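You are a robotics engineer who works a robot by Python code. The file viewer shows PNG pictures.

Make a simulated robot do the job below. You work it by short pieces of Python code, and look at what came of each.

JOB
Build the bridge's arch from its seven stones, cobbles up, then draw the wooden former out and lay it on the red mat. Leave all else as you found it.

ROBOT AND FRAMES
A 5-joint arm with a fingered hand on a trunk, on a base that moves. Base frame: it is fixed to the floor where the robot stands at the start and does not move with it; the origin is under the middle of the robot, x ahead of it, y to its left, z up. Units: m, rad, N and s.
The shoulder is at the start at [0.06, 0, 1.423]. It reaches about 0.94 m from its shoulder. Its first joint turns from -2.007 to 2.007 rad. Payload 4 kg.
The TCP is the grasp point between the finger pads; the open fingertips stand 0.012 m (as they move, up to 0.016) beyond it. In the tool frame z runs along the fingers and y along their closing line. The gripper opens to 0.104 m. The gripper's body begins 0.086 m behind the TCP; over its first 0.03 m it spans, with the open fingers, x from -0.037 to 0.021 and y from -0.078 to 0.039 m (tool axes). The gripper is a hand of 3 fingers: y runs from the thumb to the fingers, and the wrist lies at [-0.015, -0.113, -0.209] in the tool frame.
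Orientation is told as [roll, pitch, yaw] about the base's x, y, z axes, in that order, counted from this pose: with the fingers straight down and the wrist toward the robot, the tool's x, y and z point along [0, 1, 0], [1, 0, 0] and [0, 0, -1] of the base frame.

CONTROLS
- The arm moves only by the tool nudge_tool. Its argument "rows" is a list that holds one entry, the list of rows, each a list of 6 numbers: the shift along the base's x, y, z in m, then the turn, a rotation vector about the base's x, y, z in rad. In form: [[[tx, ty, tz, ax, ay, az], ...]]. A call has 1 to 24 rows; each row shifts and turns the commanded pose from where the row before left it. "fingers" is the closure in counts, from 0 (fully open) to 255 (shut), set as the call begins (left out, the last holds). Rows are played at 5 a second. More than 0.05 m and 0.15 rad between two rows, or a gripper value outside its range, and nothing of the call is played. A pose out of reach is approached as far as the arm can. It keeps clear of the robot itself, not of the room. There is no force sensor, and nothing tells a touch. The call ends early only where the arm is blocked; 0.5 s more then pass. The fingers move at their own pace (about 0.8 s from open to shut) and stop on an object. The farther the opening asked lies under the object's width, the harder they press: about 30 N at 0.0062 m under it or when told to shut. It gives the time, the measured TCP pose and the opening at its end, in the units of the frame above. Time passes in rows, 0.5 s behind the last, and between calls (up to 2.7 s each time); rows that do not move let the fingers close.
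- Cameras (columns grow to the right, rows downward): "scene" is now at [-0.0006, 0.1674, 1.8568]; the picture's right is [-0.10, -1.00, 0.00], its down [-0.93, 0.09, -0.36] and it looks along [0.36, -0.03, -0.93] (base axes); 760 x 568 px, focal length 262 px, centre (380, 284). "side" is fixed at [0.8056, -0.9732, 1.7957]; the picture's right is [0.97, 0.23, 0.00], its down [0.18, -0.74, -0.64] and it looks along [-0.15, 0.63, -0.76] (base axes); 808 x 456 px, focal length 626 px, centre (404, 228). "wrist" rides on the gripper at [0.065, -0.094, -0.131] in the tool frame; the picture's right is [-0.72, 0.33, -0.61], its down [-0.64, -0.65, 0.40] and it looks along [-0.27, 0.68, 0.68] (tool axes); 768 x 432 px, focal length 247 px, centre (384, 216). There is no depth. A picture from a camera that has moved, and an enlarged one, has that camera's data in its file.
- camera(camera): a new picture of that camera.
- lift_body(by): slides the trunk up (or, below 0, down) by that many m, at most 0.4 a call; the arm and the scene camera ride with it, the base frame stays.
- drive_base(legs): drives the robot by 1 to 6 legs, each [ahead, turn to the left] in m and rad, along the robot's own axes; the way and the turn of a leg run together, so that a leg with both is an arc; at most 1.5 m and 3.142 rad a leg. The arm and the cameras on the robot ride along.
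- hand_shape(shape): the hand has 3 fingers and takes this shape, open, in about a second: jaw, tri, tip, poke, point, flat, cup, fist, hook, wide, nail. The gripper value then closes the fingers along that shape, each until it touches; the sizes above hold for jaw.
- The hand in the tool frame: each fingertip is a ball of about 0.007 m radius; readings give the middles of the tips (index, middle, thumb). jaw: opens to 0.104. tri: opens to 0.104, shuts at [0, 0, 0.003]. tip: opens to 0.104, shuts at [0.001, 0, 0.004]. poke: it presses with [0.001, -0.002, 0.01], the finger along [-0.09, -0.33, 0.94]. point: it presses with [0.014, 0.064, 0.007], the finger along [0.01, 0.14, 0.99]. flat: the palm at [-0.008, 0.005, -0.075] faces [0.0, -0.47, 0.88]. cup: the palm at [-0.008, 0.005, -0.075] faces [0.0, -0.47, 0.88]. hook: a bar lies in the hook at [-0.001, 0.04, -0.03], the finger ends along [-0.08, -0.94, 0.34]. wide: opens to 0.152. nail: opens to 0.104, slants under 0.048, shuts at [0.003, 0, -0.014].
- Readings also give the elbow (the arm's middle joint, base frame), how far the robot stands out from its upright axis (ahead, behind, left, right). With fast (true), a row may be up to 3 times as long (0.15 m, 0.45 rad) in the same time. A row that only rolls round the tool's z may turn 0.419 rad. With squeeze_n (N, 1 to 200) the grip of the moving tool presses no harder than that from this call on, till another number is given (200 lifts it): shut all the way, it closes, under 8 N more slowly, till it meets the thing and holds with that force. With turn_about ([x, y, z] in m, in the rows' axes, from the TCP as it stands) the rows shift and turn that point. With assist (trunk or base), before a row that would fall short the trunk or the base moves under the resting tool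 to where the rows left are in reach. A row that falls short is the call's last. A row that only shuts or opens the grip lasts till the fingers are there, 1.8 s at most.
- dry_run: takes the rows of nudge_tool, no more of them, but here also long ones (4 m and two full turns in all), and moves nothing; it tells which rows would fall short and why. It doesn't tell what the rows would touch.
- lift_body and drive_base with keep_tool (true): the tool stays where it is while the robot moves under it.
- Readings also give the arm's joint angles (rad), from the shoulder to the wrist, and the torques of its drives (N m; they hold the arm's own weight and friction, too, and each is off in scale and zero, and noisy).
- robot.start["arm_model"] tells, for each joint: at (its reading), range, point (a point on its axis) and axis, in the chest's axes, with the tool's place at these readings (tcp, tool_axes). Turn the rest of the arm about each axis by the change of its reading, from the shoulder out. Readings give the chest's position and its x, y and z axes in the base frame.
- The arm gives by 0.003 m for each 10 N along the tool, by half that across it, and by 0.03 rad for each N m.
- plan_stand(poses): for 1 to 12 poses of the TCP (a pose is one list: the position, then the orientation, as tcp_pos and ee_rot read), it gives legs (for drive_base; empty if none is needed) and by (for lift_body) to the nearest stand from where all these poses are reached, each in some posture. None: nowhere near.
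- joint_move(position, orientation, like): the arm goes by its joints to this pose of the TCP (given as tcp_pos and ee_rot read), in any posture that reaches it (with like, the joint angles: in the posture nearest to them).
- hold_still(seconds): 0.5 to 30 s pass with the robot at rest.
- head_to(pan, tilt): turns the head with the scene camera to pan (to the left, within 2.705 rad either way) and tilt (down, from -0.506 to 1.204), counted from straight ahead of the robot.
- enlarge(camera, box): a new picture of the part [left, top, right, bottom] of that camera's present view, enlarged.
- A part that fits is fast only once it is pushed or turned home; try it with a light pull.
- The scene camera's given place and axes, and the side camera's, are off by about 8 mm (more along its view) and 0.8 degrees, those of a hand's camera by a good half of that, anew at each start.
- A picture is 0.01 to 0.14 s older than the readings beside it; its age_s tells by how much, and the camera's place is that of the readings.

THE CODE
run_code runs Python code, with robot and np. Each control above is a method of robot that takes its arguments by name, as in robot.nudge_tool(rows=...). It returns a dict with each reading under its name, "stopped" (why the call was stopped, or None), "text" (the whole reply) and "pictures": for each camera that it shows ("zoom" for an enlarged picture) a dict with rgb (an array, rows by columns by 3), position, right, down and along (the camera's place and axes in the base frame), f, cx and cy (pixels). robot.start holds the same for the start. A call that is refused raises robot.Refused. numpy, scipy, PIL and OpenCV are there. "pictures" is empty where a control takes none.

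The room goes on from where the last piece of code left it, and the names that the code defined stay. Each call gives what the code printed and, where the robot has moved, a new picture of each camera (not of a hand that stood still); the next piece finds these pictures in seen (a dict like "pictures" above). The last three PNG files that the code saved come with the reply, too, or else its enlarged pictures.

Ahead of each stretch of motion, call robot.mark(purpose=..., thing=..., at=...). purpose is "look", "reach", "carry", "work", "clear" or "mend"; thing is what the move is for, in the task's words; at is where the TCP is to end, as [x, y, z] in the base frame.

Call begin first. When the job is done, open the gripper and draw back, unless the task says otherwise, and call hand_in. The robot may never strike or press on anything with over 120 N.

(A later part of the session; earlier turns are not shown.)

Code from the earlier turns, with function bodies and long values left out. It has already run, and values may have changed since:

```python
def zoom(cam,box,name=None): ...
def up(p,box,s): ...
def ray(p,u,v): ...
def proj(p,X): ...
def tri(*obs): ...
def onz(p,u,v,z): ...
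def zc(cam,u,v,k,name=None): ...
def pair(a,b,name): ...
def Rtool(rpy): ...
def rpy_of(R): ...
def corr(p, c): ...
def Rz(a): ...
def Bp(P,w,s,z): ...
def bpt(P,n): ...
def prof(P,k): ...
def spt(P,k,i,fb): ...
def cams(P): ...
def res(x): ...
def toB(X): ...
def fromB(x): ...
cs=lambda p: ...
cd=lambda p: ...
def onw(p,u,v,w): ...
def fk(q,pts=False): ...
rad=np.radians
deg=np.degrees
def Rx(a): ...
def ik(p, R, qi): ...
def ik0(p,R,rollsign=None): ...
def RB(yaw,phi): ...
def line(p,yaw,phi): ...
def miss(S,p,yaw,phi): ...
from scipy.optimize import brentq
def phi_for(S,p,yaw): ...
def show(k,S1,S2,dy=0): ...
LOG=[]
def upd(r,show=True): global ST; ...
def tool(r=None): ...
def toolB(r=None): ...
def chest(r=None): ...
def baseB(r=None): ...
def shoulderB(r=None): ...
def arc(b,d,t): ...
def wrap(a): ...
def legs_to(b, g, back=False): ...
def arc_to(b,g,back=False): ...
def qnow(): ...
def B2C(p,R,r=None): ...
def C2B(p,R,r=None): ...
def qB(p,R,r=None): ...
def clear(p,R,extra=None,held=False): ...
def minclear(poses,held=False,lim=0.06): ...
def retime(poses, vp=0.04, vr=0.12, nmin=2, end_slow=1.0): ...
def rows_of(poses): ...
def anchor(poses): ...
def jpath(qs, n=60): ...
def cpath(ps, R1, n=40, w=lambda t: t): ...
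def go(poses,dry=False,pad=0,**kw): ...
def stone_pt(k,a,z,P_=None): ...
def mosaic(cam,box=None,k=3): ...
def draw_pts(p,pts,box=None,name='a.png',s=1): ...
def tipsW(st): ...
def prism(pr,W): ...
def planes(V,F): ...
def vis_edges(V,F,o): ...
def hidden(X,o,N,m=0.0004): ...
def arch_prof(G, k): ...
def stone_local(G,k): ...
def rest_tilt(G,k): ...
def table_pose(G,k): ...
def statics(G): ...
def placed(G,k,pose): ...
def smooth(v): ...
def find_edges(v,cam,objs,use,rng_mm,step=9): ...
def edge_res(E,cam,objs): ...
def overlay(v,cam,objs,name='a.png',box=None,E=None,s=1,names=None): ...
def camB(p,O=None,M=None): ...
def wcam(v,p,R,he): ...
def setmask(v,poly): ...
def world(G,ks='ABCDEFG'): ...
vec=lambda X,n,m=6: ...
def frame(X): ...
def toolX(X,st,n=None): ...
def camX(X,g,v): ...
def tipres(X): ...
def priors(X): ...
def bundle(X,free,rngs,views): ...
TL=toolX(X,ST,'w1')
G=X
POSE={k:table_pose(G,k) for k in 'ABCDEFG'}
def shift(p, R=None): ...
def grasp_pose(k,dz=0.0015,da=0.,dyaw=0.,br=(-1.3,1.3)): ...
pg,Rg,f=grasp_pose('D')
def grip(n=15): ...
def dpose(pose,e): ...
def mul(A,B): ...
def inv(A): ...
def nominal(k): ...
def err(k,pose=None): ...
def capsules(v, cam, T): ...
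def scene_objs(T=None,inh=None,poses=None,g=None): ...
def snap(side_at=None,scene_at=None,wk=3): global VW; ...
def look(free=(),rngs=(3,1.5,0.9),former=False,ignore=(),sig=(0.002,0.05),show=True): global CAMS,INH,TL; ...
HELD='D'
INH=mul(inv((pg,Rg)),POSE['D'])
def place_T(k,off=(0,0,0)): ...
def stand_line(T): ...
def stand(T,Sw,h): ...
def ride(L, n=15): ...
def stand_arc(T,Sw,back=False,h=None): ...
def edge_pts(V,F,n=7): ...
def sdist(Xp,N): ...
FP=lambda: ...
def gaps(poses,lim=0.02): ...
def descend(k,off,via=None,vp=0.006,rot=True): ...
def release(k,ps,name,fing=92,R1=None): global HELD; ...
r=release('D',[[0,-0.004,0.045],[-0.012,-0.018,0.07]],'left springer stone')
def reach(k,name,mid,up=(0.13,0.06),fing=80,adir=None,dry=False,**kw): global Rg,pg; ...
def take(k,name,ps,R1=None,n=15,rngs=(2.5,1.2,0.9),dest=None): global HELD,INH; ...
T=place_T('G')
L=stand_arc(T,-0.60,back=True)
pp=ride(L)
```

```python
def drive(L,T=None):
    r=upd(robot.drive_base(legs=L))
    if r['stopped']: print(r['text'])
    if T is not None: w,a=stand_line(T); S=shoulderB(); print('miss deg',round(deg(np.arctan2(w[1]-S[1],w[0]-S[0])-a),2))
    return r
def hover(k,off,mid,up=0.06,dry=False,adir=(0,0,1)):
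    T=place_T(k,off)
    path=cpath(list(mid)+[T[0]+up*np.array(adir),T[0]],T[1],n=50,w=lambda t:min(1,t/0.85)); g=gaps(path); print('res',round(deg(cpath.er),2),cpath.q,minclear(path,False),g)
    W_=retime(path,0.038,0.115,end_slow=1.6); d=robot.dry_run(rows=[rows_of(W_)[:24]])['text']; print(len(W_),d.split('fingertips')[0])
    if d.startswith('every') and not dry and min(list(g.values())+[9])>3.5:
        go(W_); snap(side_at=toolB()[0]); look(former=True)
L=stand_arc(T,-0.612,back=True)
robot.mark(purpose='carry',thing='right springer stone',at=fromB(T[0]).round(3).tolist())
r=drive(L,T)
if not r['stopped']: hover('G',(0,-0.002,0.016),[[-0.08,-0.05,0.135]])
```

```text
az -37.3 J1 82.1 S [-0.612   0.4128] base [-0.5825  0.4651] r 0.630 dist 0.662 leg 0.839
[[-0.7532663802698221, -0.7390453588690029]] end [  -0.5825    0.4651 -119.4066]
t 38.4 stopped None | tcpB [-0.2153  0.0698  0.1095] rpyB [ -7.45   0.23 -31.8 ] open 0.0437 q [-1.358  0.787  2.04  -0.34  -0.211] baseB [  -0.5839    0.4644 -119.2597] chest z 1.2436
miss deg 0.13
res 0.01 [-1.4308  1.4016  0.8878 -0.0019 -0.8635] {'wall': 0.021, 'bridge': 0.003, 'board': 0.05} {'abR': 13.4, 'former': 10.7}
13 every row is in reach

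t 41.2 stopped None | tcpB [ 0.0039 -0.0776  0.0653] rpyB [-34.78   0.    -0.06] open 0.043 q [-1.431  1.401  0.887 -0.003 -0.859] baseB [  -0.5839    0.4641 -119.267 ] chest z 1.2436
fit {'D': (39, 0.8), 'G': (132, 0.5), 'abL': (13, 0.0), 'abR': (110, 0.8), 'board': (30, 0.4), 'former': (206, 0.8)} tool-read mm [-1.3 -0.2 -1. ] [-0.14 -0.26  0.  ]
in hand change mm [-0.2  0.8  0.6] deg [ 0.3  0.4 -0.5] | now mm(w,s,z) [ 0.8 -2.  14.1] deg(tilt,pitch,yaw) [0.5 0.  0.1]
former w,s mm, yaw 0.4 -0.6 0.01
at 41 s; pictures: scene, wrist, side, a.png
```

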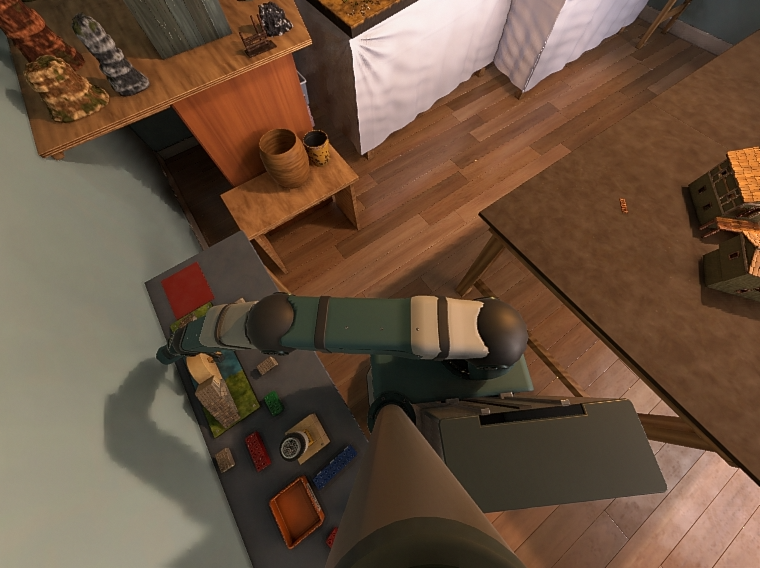

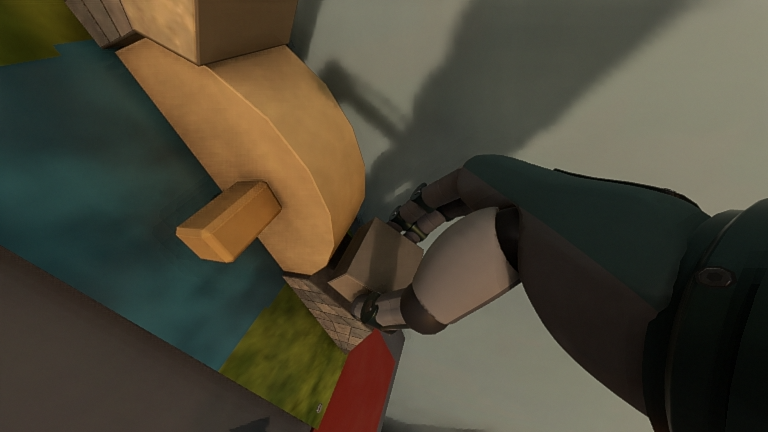

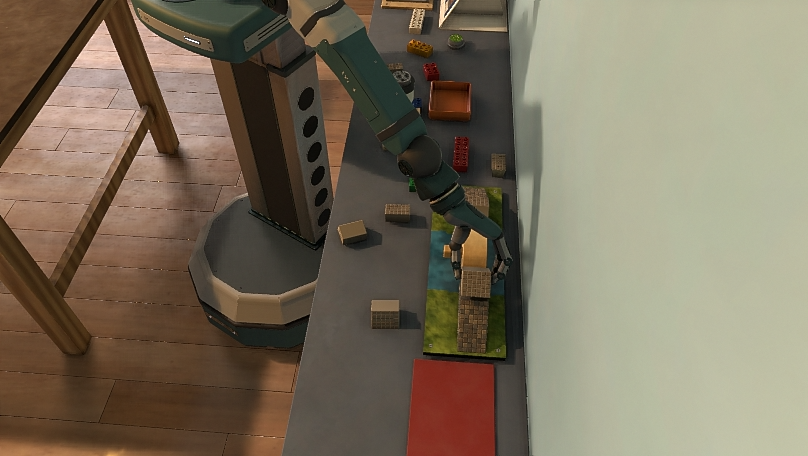

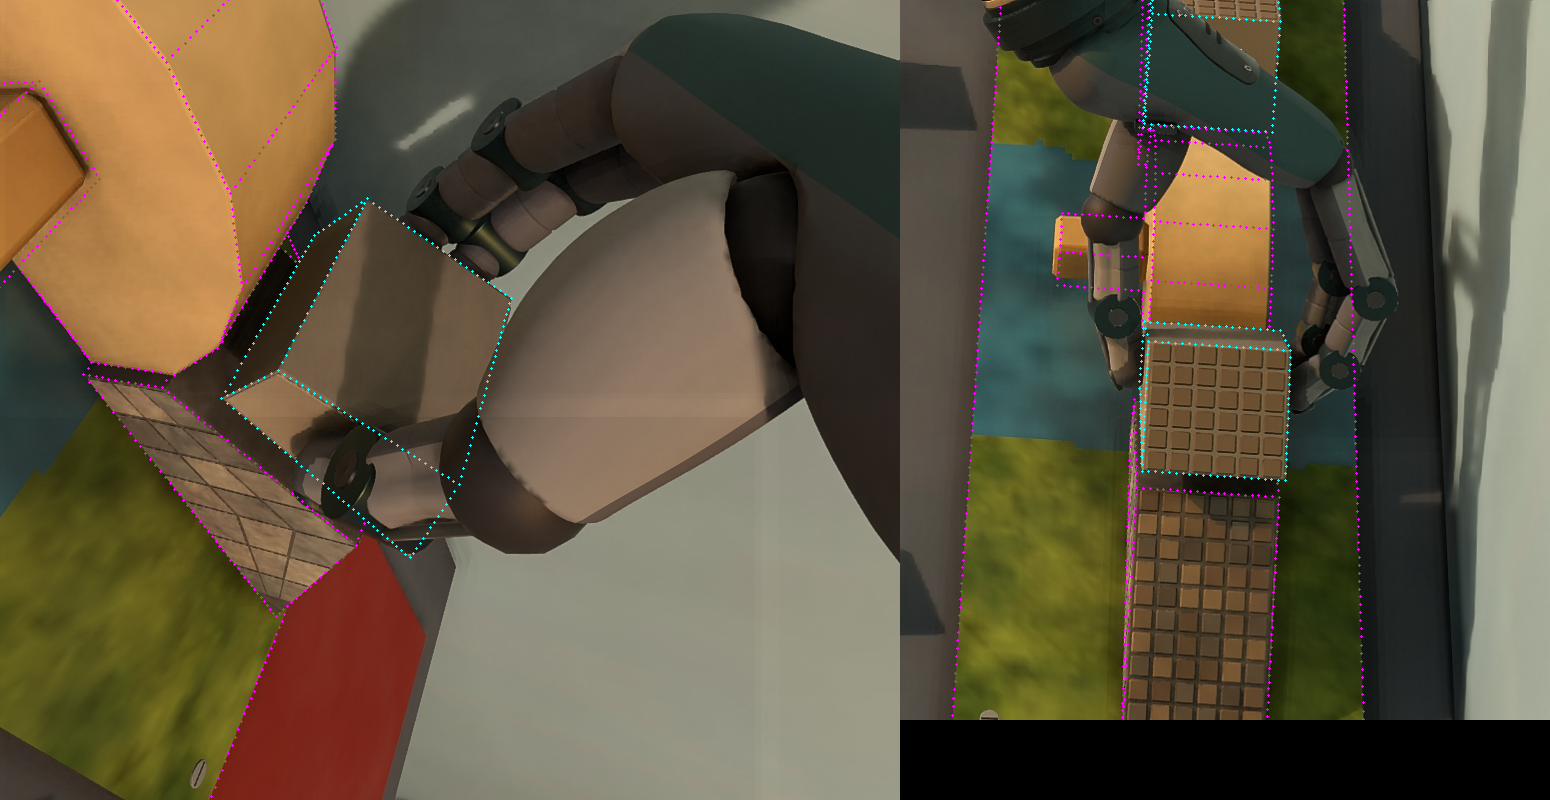

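```python
VG=VW[0]; CG=CAMS[0]
overlay(VG,CG,scene_objs(),'b.png',[200,0,1200,900])
r=descend('G',(0,-0.0005,0.0),rot=False); print(r['joint torques'],LOG[-2]['joint torques'])
snap(side_at=toolB()[0]); look(former=True,rngs=(1.5,0.9))
```

```text
move mm [ -0.8   1.5 -14.1] rot [ 0.02 -0.01  0.03] residual 0.03
t 42.5 stopped None | tcpB [ 0.0015 -0.0772  0.0507] rpyB [-34.78   0.    -0.06] open 0.0432 q [-1.431  1.433  0.867 -0.014 -0.859] baseB [  -0.5841    0.4641 -119.267 ] chest z 1.2436
[-0.42, -25.18, -0.37, -7.88, 0.12, -1.17, -0.04] [-0.53, -26.05, -0.28, -7.96, 0.12, -1.2, -0.01]
fit {'D': (41, 0.2), 'G': (99, 0.4), 'abL': (14, 3.3), 'abR': (91, 0.8), 'board': (24, 0.4), 'former': (194, 0.6)} tool-read mm [-0.6  0.4 -0.3] [-0.12 -0.33 -0.03]
in hand change mm [ 0.6 -0.   0.2] deg [ 0.1  0.2 -0.8] | now mm(w,s,z) [-0.9 -0.7 -0.4] deg(tilt,pitch,yaw) [0.7 0.5 0.6]
former w,s mm, yaw 0.5 -0.7 0.02
at 42 s; pictures: scene, wrist, side, b.png, a.png
```

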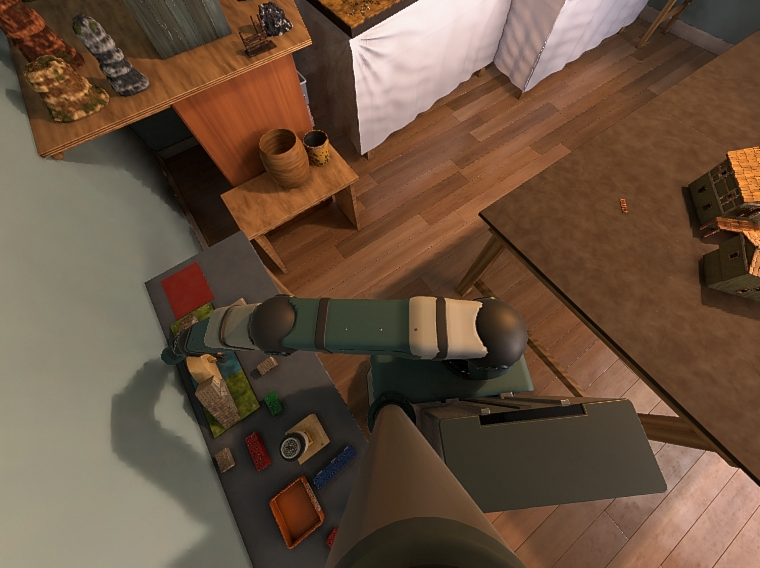

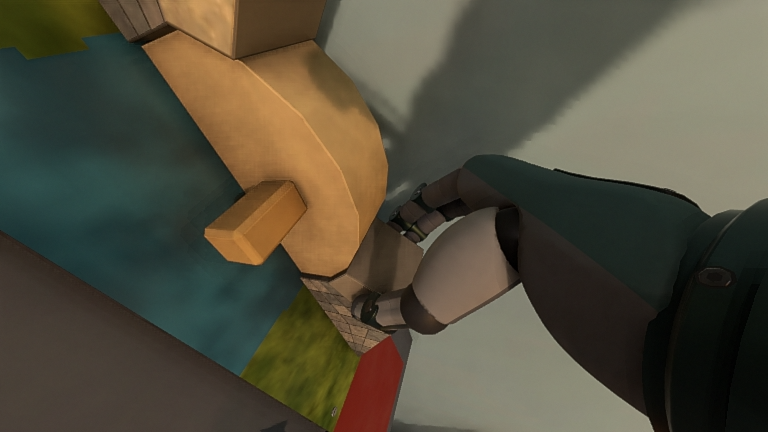

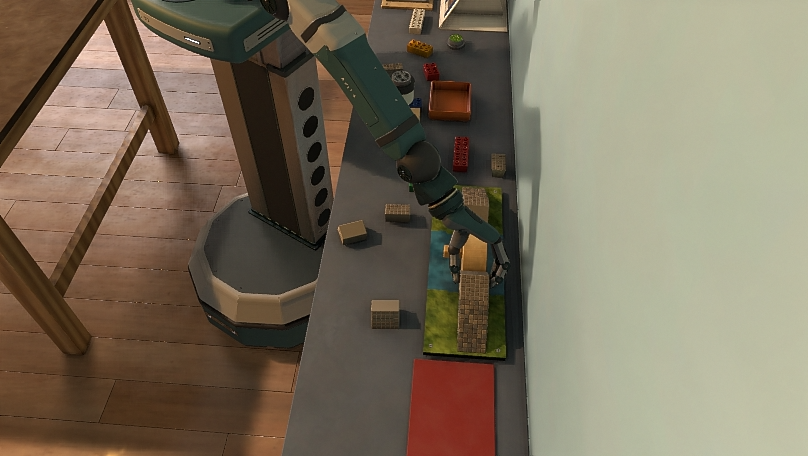

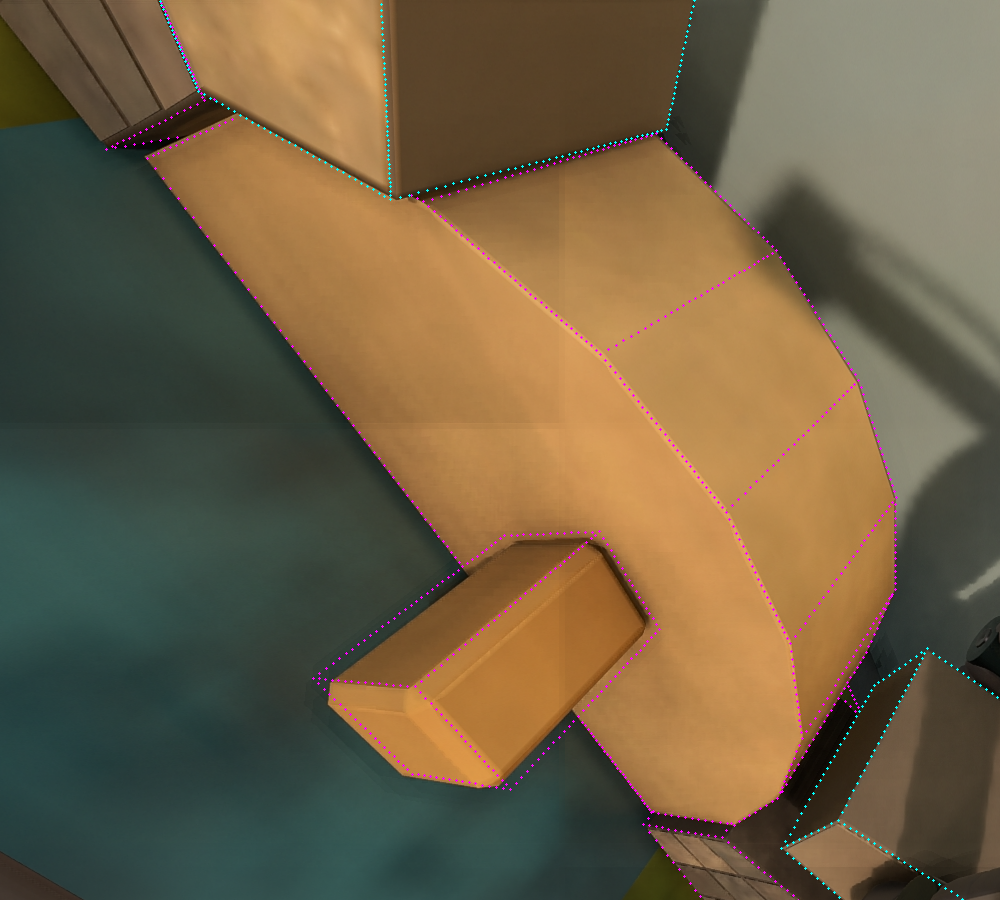

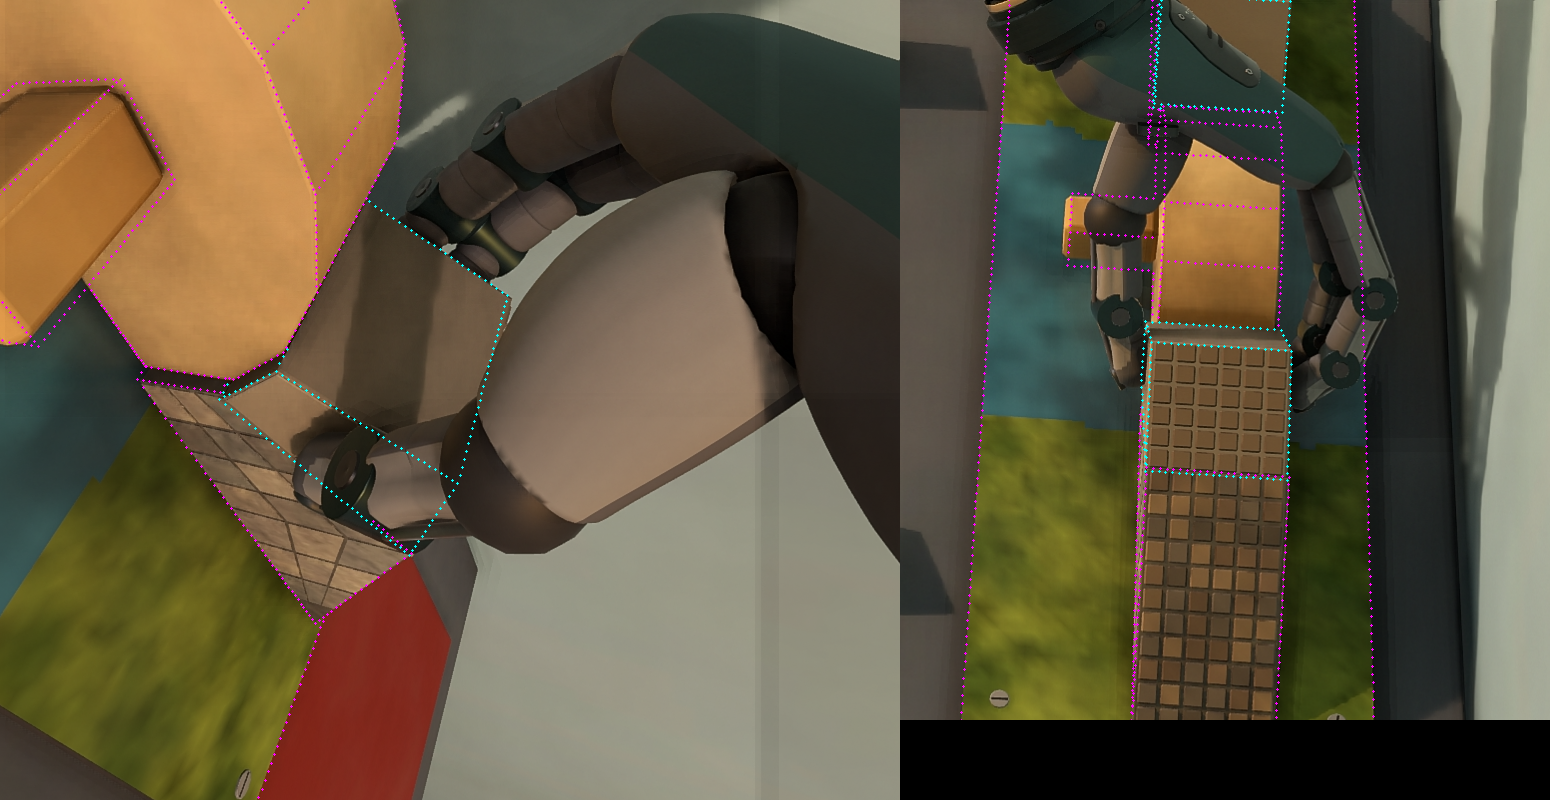

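```python
POSE['G']=nominal('G')
p=toolB()[0]
r=release('G',[[0,0.012,0.07],[-0.03,0.04,0.085],[-0.15,0.125,0.075]],'right springer stone')
snap(side_at=[0,-0.02,0.05],scene_at=[0,0,0.05]); look(free=['G','D'],former=True,rngs=(1.5,0.9))
TIPC=np.array([-0.0012,-0.0022,0.004])
def gp(k,S,dz=0.0015,dyaw=0.,br=(-1.3,1.3),da=0.):
    p,R=POSE[k]; yaw=G[k+'a']+dyaw; c=p+Rz(yaw)@[0,da,dz]
    f=brentq(lambda f:miss(S,c-RB(yaw,f)@TIPC,yaw,f),*br); Rg=RB(yaw,f); return c-Rg@TIPC,Rg,f
def grasp_pose(k,**kw): return gp(k,shoulderB(),**kw)
def chain(k,S,Sw,**kw):
    p,R,f=gp(k,S,**kw); T=mul(nominal(k),inv(mul(inv((p,R)),POSE[k]))); w,a=stand_line(T); w1,a1=stand_line((p,R)); S2=np.array([Sw,w[1]+(Sw-w[0])*np.tan(a)])
    print(k,'from',np.round(S,3),'pick phi %.1f az %.1f r %.2f | place phi %.1f az %.1f r %.2f'%(deg(f),deg(a1),np.linalg.norm(w1[:2]-S[:2]),deg(rpy_of(T[1])[0]),deg(a),np.linalg.norm(w[:2]-S2)),'stand',S2); return S2
S=chain('E',np.array([-0.70,0.145]),-0.68); S=chain('F',S,-0.57); S=chain('A',S+[0.045,-0.012],-0.62); S=chain('C',S,-0.585)
```

```text
t 45.8 stopped None | tcpB [-0.1485  0.0492  0.1258] rpyB [-34.72   0.06   0.69] open 0.0688 q [-1.447  0.848  1.944 -0.506 -0.855] baseB [  -0.5841    0.4641 -119.267 ] chest z 1.2436
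fit {'C': (103, 0.4), 'D': (251, 0.7), 'E': (117, 0.9), 'F': (66, 1.1), 'G': (155, 0.5), 'abL': (184, 0.8), 'abR': (112, 0.6), 'board': (110, 0.4), 'former': (222, 1.2)} tool-read mm [ 0.3 -0.2 -0.7] [0.   0.04 0.03]
G mm(w,s,z) [-0.9 -0.1  0.2] deg(tilt,pitch,yaw) [-1.6  0.5  0.4]
D mm(w,s,z) [ 0.3  0.7 -0. ] deg(tilt,pitch,yaw) [-0.3 -0.5 -0.8]
former w,s mm, yaw -0.1 -0.8 -0.22
E from [-0.7    0.145] pick phi -27.9 az -9.3 r 0.32 | place phi 16.9 az 21.1 r 0.61 stand [-0.68   -0.2414]
F from [-0.68  -0.241] pick phi 4.2 az 10.0 r 0.42 | place phi -40.5 az -40.8 r 0.61 stand [-0.57  0.47]
A from [-0.525  0.458] pick phi 14.2 az 29.1 r 0.47 | place phi -3.9 az -5.1 r 0.51 stand [-0.62    0.0738]
C from [-0.62   0.074] pick phi 0.2 az 3.0 r 0.35 | place phi 18.3 az 22.7 r 0.51 stand [-0.585  -0.3056]
at 46 s; pictures: scene, wrist, side, a.png, b.png
```

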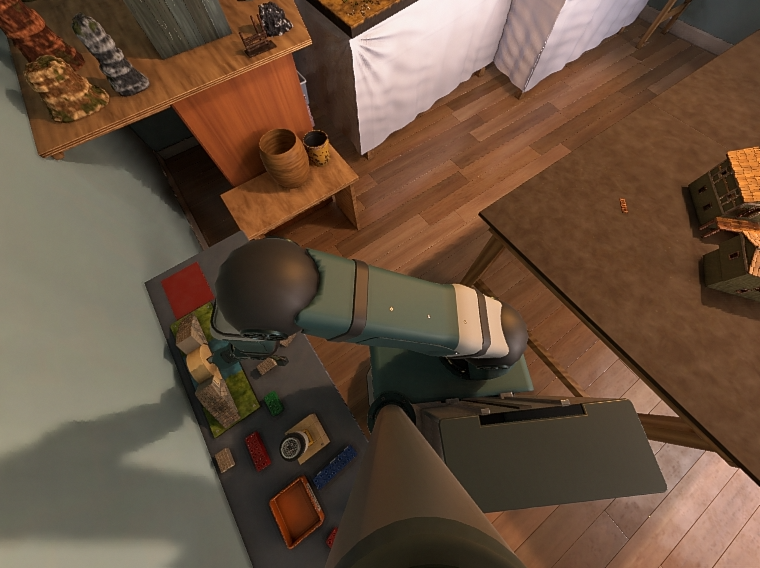

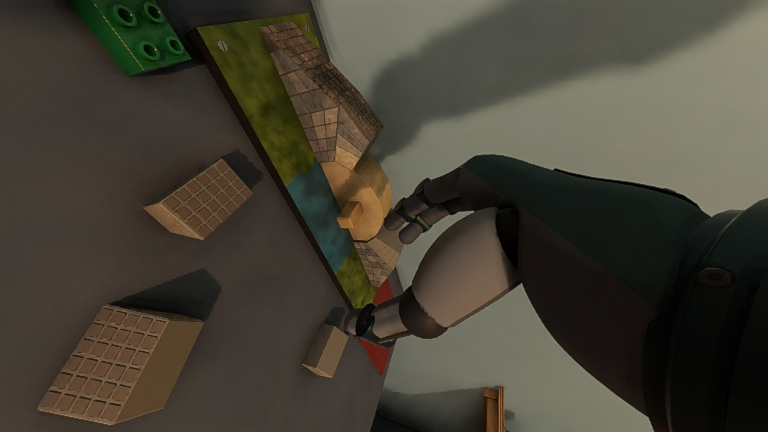

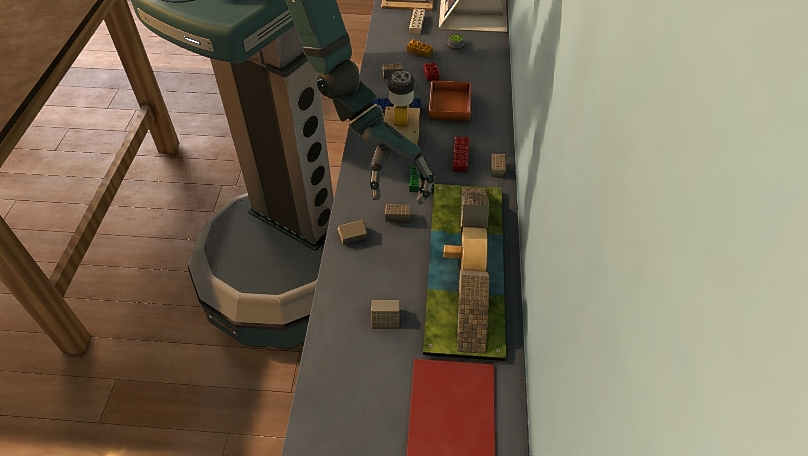

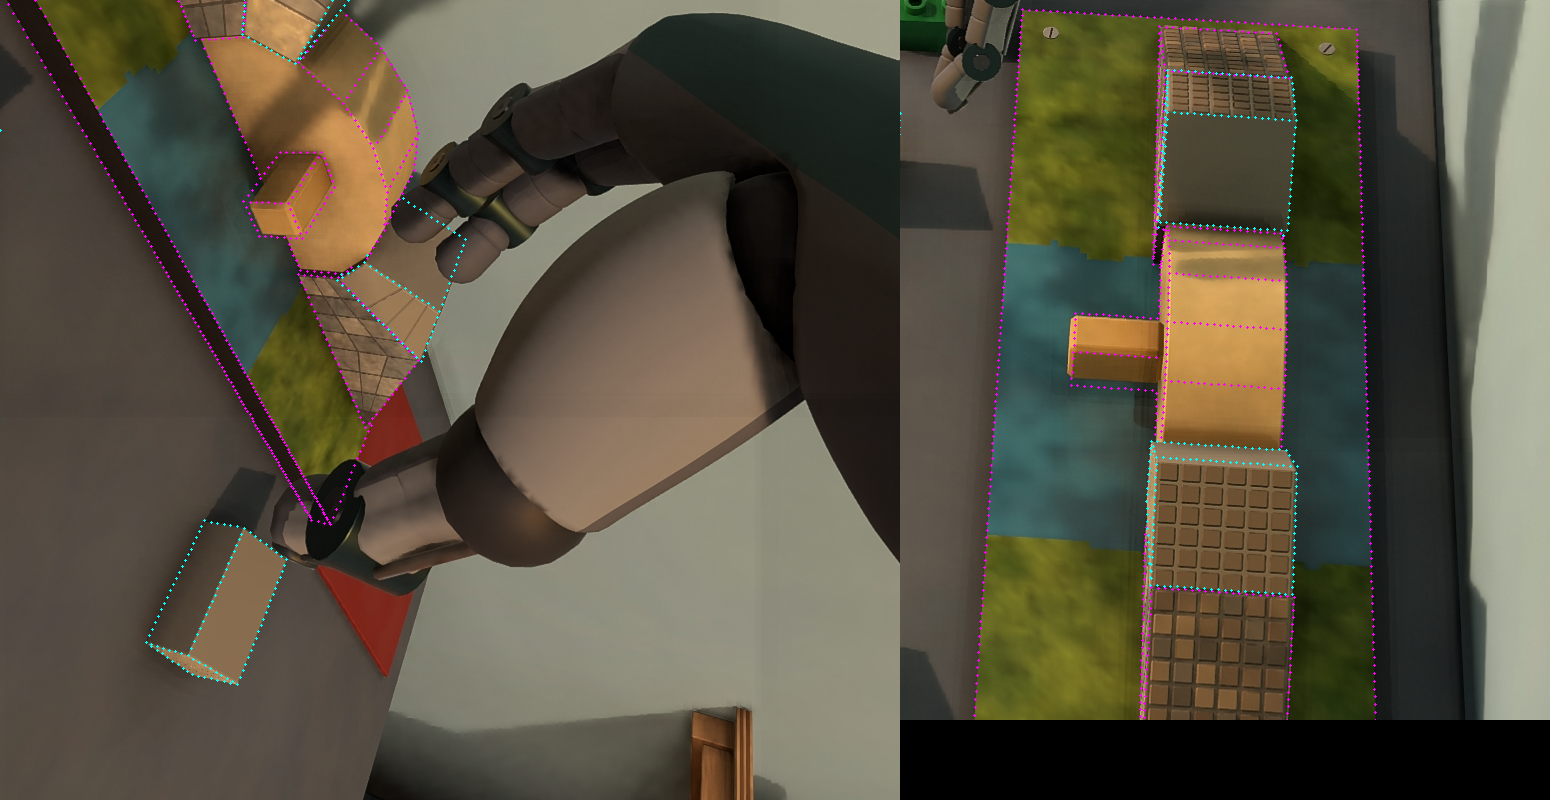

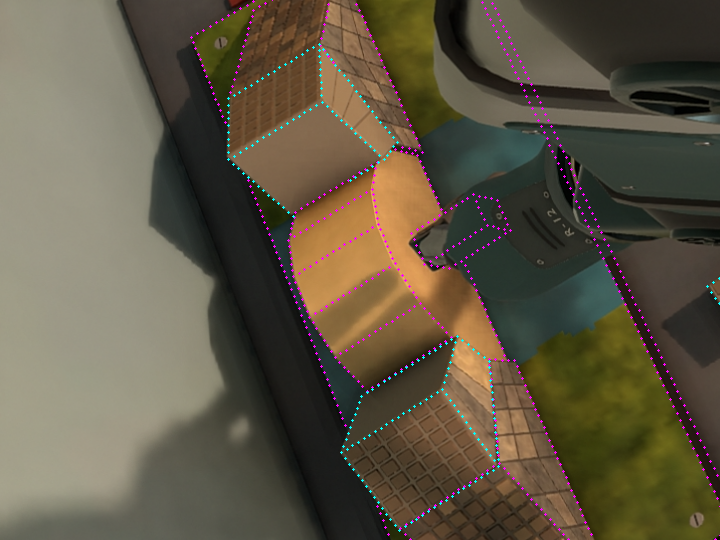

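```python
POSE['G']=(nominal('G')[0]+[-0.0009,-0.0004,0.0002],np.eye(3)); POSE['D']=(nominal('D')[0]+[0.0003,0.0004,0.0002],Rz(rad(-0.7)))
S=chain('E',np.array([-0.70,0.155]),-0.68); S=chain('F',S,-0.57); S=chain('A',S+[0.045,-0.012],-0.62); S=chain('C',S,-0.585)
def arc_S(S,back=False):
    h=baseB()[2]
    for i in range(8):
        g=np.array(S)-0.06*np.array([np.cos(rad(h)),np.sin(rad(h))]); L=arc_to(baseB(),g,back); h=arc(baseB(),*L[0])[2]
    print(L,'end',arc(baseB(),*L[0])); return L
L=arc_S([-0.695,0.154]); pp=ride(L); print(minclear(pp,False,0.1),pp[-1][0])
b4=arc(baseB(),*L[0]); L2=arc_to(b4,[-0.695,-0.16]); print(arc(b4,*L2[0]))
```

```text
E from [-0.7    0.155] pick phi -29.2 az -10.4 r 0.32 | place phi 15.6 az 19.6 r 0.60 stand [-0.68   -0.2203]
F from [-0.68 -0.22] pick phi 2.7 az 8.0 r 0.42 | place phi -42.1 az -41.6 r 0.61 stand [-0.57    0.4871]
A from [-0.525  0.475] pick phi 11.8 az 26.2 r 0.46 | place phi -6.3 az -8.3 r 0.51 stand [-0.62    0.1118]
C from [-0.62   0.112] pick phi -3.0 az -1.3 r 0.35 | place phi 15.1 az 19.1 r 0.50 stand [-0.585  -0.2608]
[[0.27076221613241774, 0.2827297648108731]] end [  -0.6815    0.2125 -103.0678]
{'bridge': 0.09} [-0.1475 -0.0645  0.1258]
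[ -0.695   -0.16   -81.0809]
at 46 s; pictures: none, as the robot has not moved
```

```python
L=arc_S([-0.695,0.156])
robot.mark(purpose='reach',thing='second left stone',at=fromB(POSE['E'][0]).round(3).tolist())
r=drive(L)
reach('E','second left stone',[],up=(0.12,0.06),fing=92,dz=0.0015)
```

```text
[[0.26883653220077014, 0.2789790527685545]] end [  -0.6813    0.2144 -103.2827]
t 48.0 stopped None | tcpB [-0.1501 -0.0678  0.1257] rpyB [-34.61   0.06  16.73] open 0.0688 q [-1.447  0.848  1.944 -0.504 -0.855] baseB [  -0.6812    0.2113 -103.2971] chest z 1.2437
phi -29.0 [-0.2434  0.0582  0.0062] q [-1.6233  1.0969  2.1518 -0.9048 -0.7452] res 0.01 {'table': 0.003} {'f_C': 6.3, 'f_E': 6.9}
10 every row is in reach

t 50.2 stopped None | tcpB [-0.2427  0.058   0.007 ] rpyB [-29.05   0.23  22.63] open 0.0688 q [-1.623  1.091  2.147 -0.894 -0.749] baseB [  -0.6816    0.2121 -103.2452] chest z 1.2438
fit {'B': (54, 0.5), 'C': (115, 1.0), 'D': (15, 1.1), 'E': (149, 0.6), 'F': (81, 0.6), 'abL': (47, 1.3), 'abR': (13, 1.4), 'board': (24, 1.0)} tool-read mm [ 0.4  1.2 -0.3] [-0.1  -0.12  0.01]
tool - target mm [1.  1.  0.4]
at 50 s; pictures: scene, wrist, side, a.png
```

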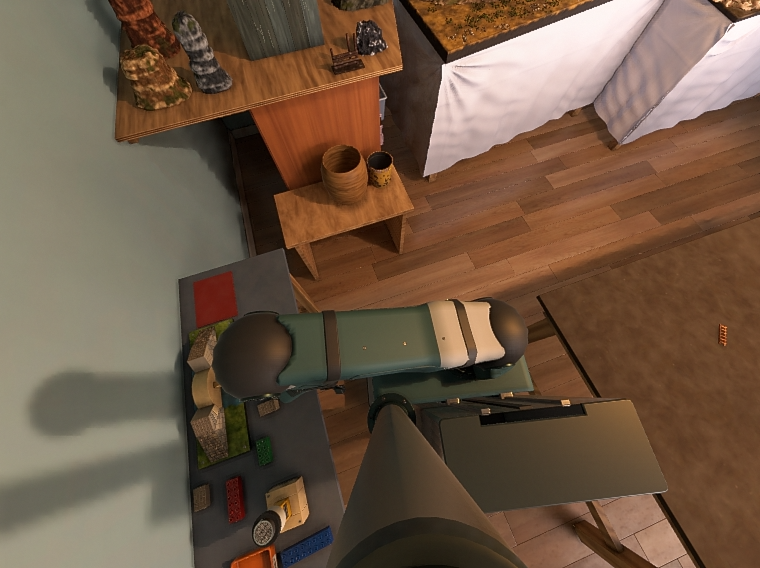

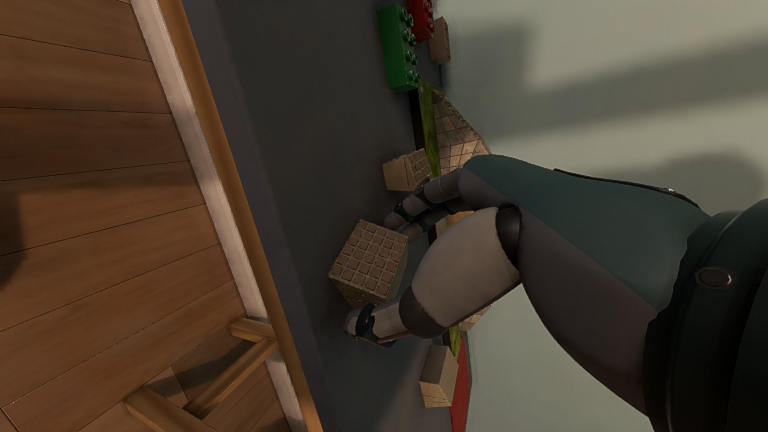

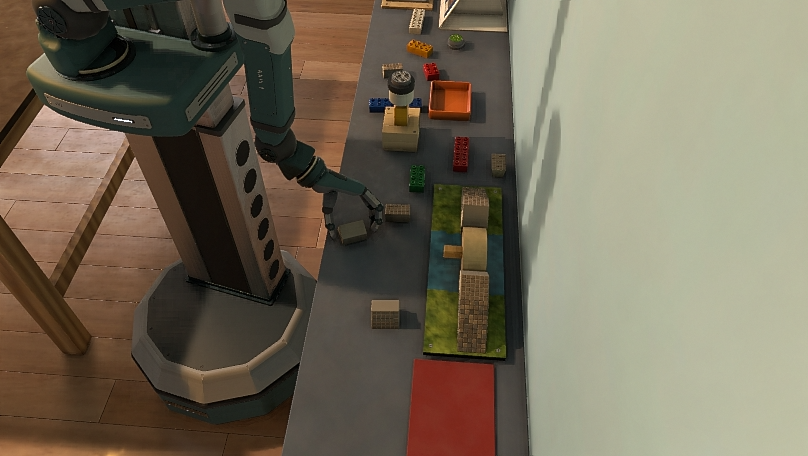

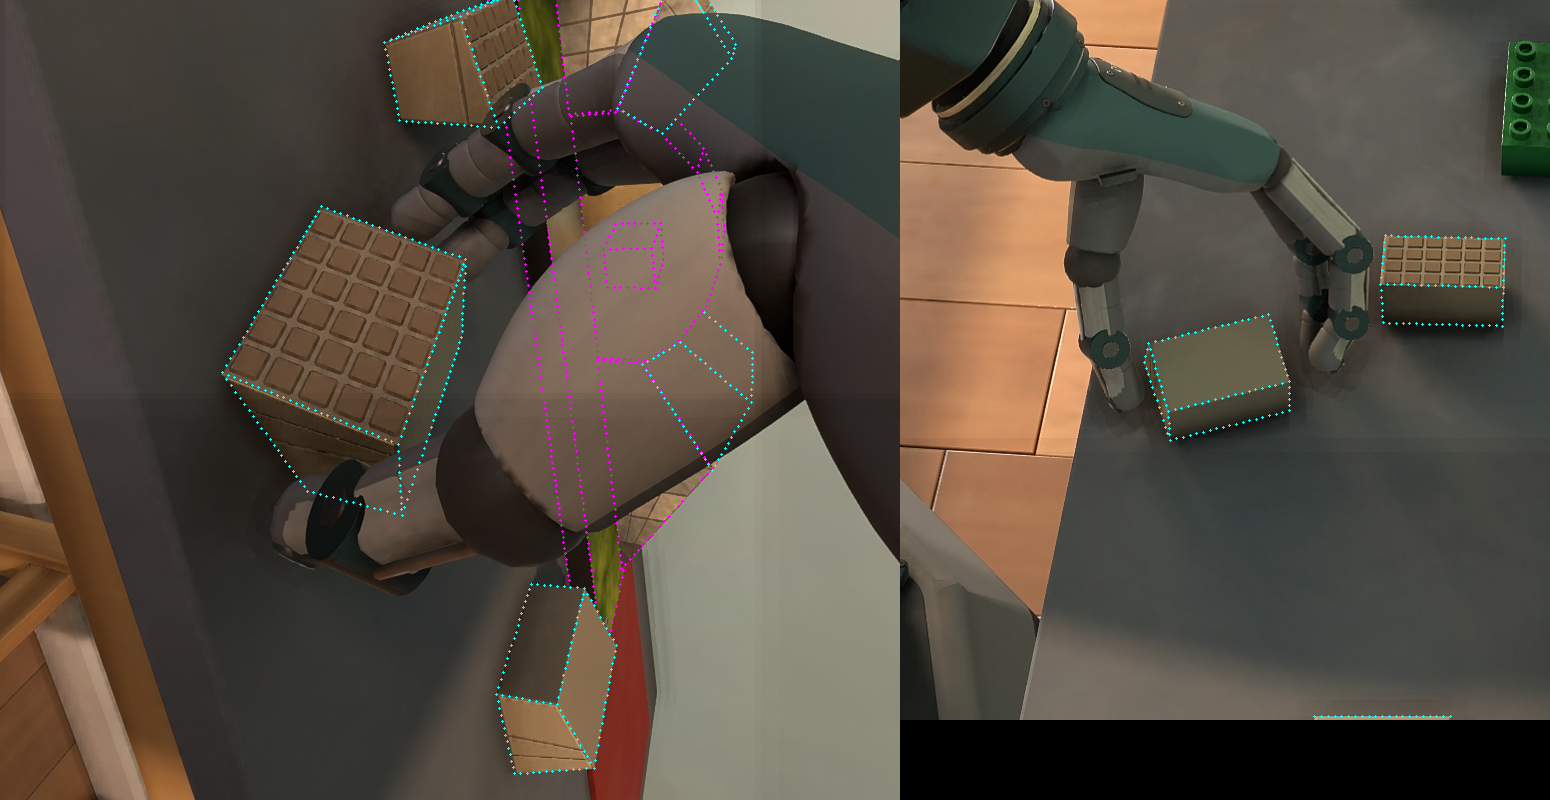

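```python
import inspect
def take(k,name,ps,R1=None,n=15,rngs=(2.5,1.2,0.9)):
    global HELD,INH
    r=grip(n)
    if not 0.042<r['opening']<0.052: print('GRIP?'); return False
    HELD=k; INH=mul(inv(TL),POSE[k]); INH=(np.array([INH[0][0],-0.0022,INH[0][2]]),INH[1])
    robot.mark(purpose='carry',thing=name,at=fromB(place_T(k)[0]).round(3).tolist())
    p,R=toolB(); path=cpath([p+np.array(x) for x in ps],R if R1 is None else R1,w=lambda t:max(0,(t-0.25)/0.75)); print(minclear(path))
    r=go(retime(path,0.035,0.11)); snap(side_at=toolB()[0]); look(rngs=rngs)
    T=place_T(k); print('place',T[0],deg(rpy_of(T[1]))); return True
take('E','second left stone',[[0,0,0.07],[0.08,0.01,0.115]])
T=place_T('E'); L=stand_arc(T,-0.68); pp=ride(L); print(minclear(pp,True,0.1),pp[-1][0])
```

```text
t 51.7 stopped None | tcpB [-0.2427  0.058   0.0071] rpyB [-29.05   0.23  22.63] open 0.0444 q [-1.623  1.091  2.149 -0.894 -0.749] baseB [  -0.6816    0.2121 -103.2395] chest z 1.2438
[[0.006, 0.0263, 0.0037], [-0.011, 0.0261, 0.004], [0.0, -0.0353, 0.0032]]
{'table': 0.004}
t 53.6 stopped None | tcpB [-0.1633  0.0687  0.1211] rpyB [-28.02  -0.57  23.83] open 0.0426 q [-1.665  0.785  2.084 -0.527 -0.719] baseB [  -0.6816    0.2121 -103.2452] chest z 1.2438
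fit {'B': (59, 0.9), 'C': (129, 0.5), 'D': (72, 2.0), 'E': (133, 0.5), 'F': (43, 0.9), 'G': (6, 1.2), 'abL': (72, 0.7), 'abR': (22, 0.5), 'board': (65, 0.5), 'former': (23, 1.7)} tool-read mm [0.3 0.5 0.5] [-0.13 -0.03  0.06]
in hand change mm [-0.5 -2.3  0.3] deg [-0.3  0.   0.5] | now mm(w,s,z) [-165.5    9.5   53.9] deg(tilt,pitch,yaw) [-42.8 -10.   21.8]
place [0.0045 0.0539 0.069 ] [15.5345  0.1299  0.7875]
az 20.4 J1 99.9 S [-0.68   -0.2313] base [-0.6909 -0.1723] r 0.611 dist 0.633 leg 0.394
[[0.387274289360566, 0.41392100332833337]] end [ -0.6909  -0.1723 -79.5293]
{'table': 0.098} [-0.1587 -0.0951  0.1211]
at 54 s; pictures: scene, wrist, side, a.png
```

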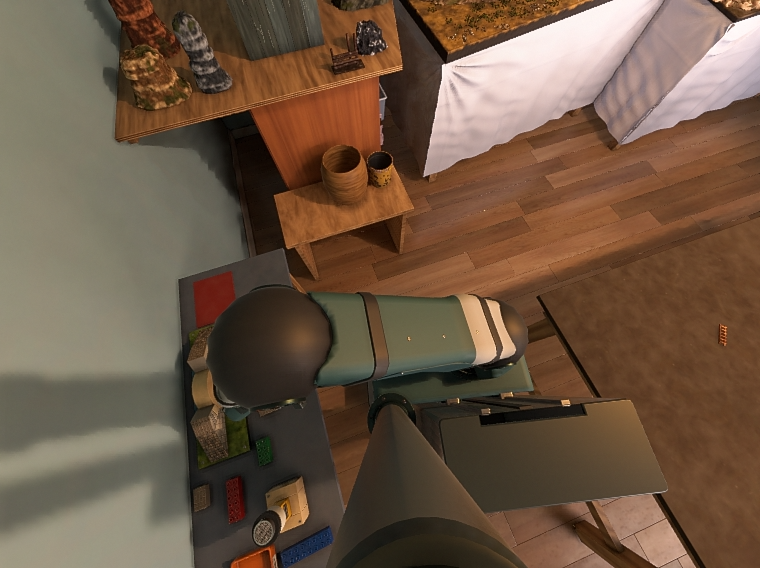

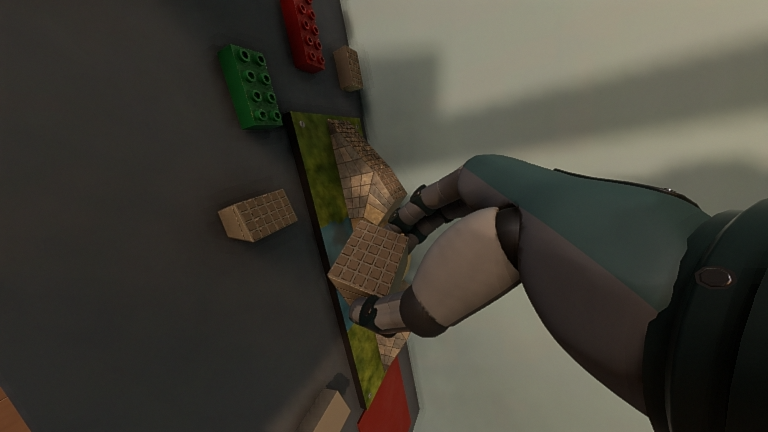

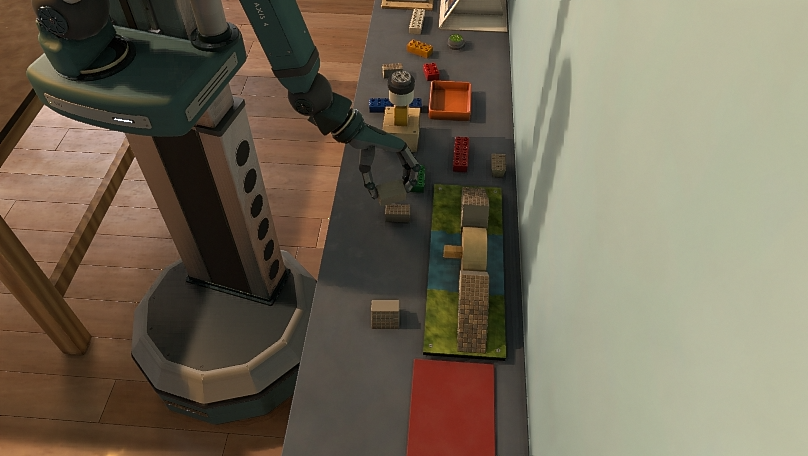

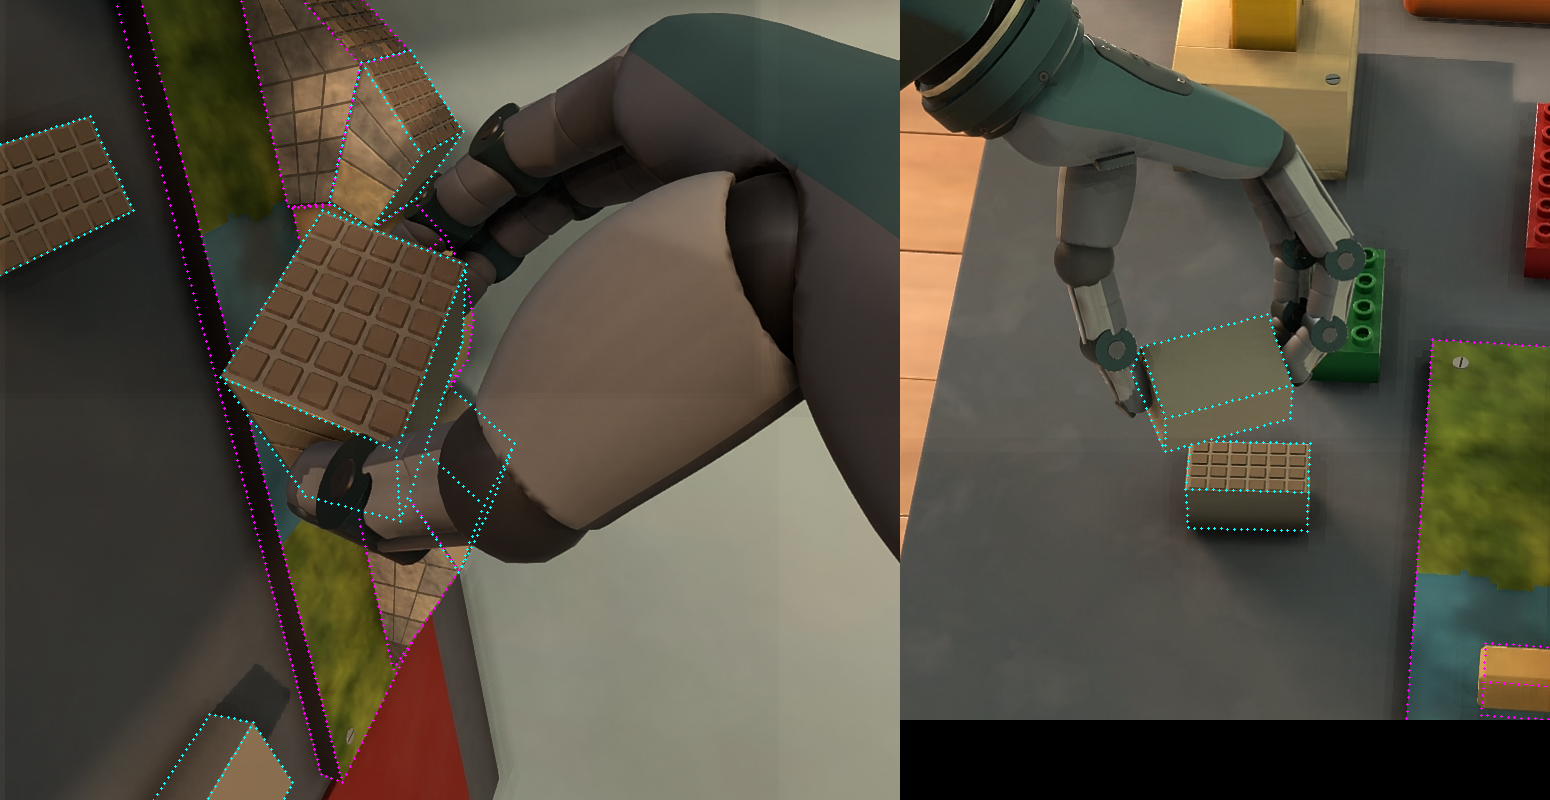

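```python
L=stand_arc(T,-0.675)
r=drive(L,T)
if not r['stopped']: hover('E',(0,-0.001,0.016),[[-0.08,0.01,0.145]])
```

```text
az 20.4 J1 98.8 S [-0.675  -0.2294] base [-0.6871 -0.1707] r 0.606 dist 0.628 leg 0.391
[[0.38582642434210934, 0.4337334608756933]] end [ -0.6871  -0.1707 -78.3941]
t 56.2 stopped None | tcpB [-0.1551 -0.0862  0.1216] rpyB [-28.3   -0.52  48.76] open 0.0417 q [-1.665  0.787  2.086 -0.531 -0.719] baseB [ -0.688   -0.1723 -78.385 ] chest z 1.2439
miss deg 0.11
res 0.01 [-1.7245  1.2284  1.1395  0.0827  0.4341] {'wall': 0.019, 'bridge': 0.011} {'former': 13.0, 'f_former': 18.5, 'D': 12.0, 'f_D': 16.6}
15 every row is in reach

t 59.5 stopped None | tcpB [0.0025 0.0523 0.0849] rpyB [15.58  0.17  0.86] open 0.0413 q [-1.726  1.225  1.141  0.084  0.436] baseB [ -0.688   -0.1723 -78.385 ] chest z 1.2439
fit {'B': (126, 0.5), 'D': (91, 0.7), 'E': (111, 0.4), 'G': (150, 1.0), 'abL': (94, 0.8), 'abR': (32, 0.5), 'board': (52, 0.5), 'former': (124, 1.1)} tool-read mm [ 0.8  1.7 -0.4] [ 0.08 -0.05 -0.01]
in hand change mm [-0.2 -0.2  0.1] deg [ 0.5 -1.2 -0.7] | now mm(w,s,z) [-1.5 -0.  15.3] deg(tilt,pitch,yaw) [-1.1  0.3  0.9]
former w,s mm, yaw 0.4 0.3 0.19
at 59 s; pictures: scene, wrist, side, a.png
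```

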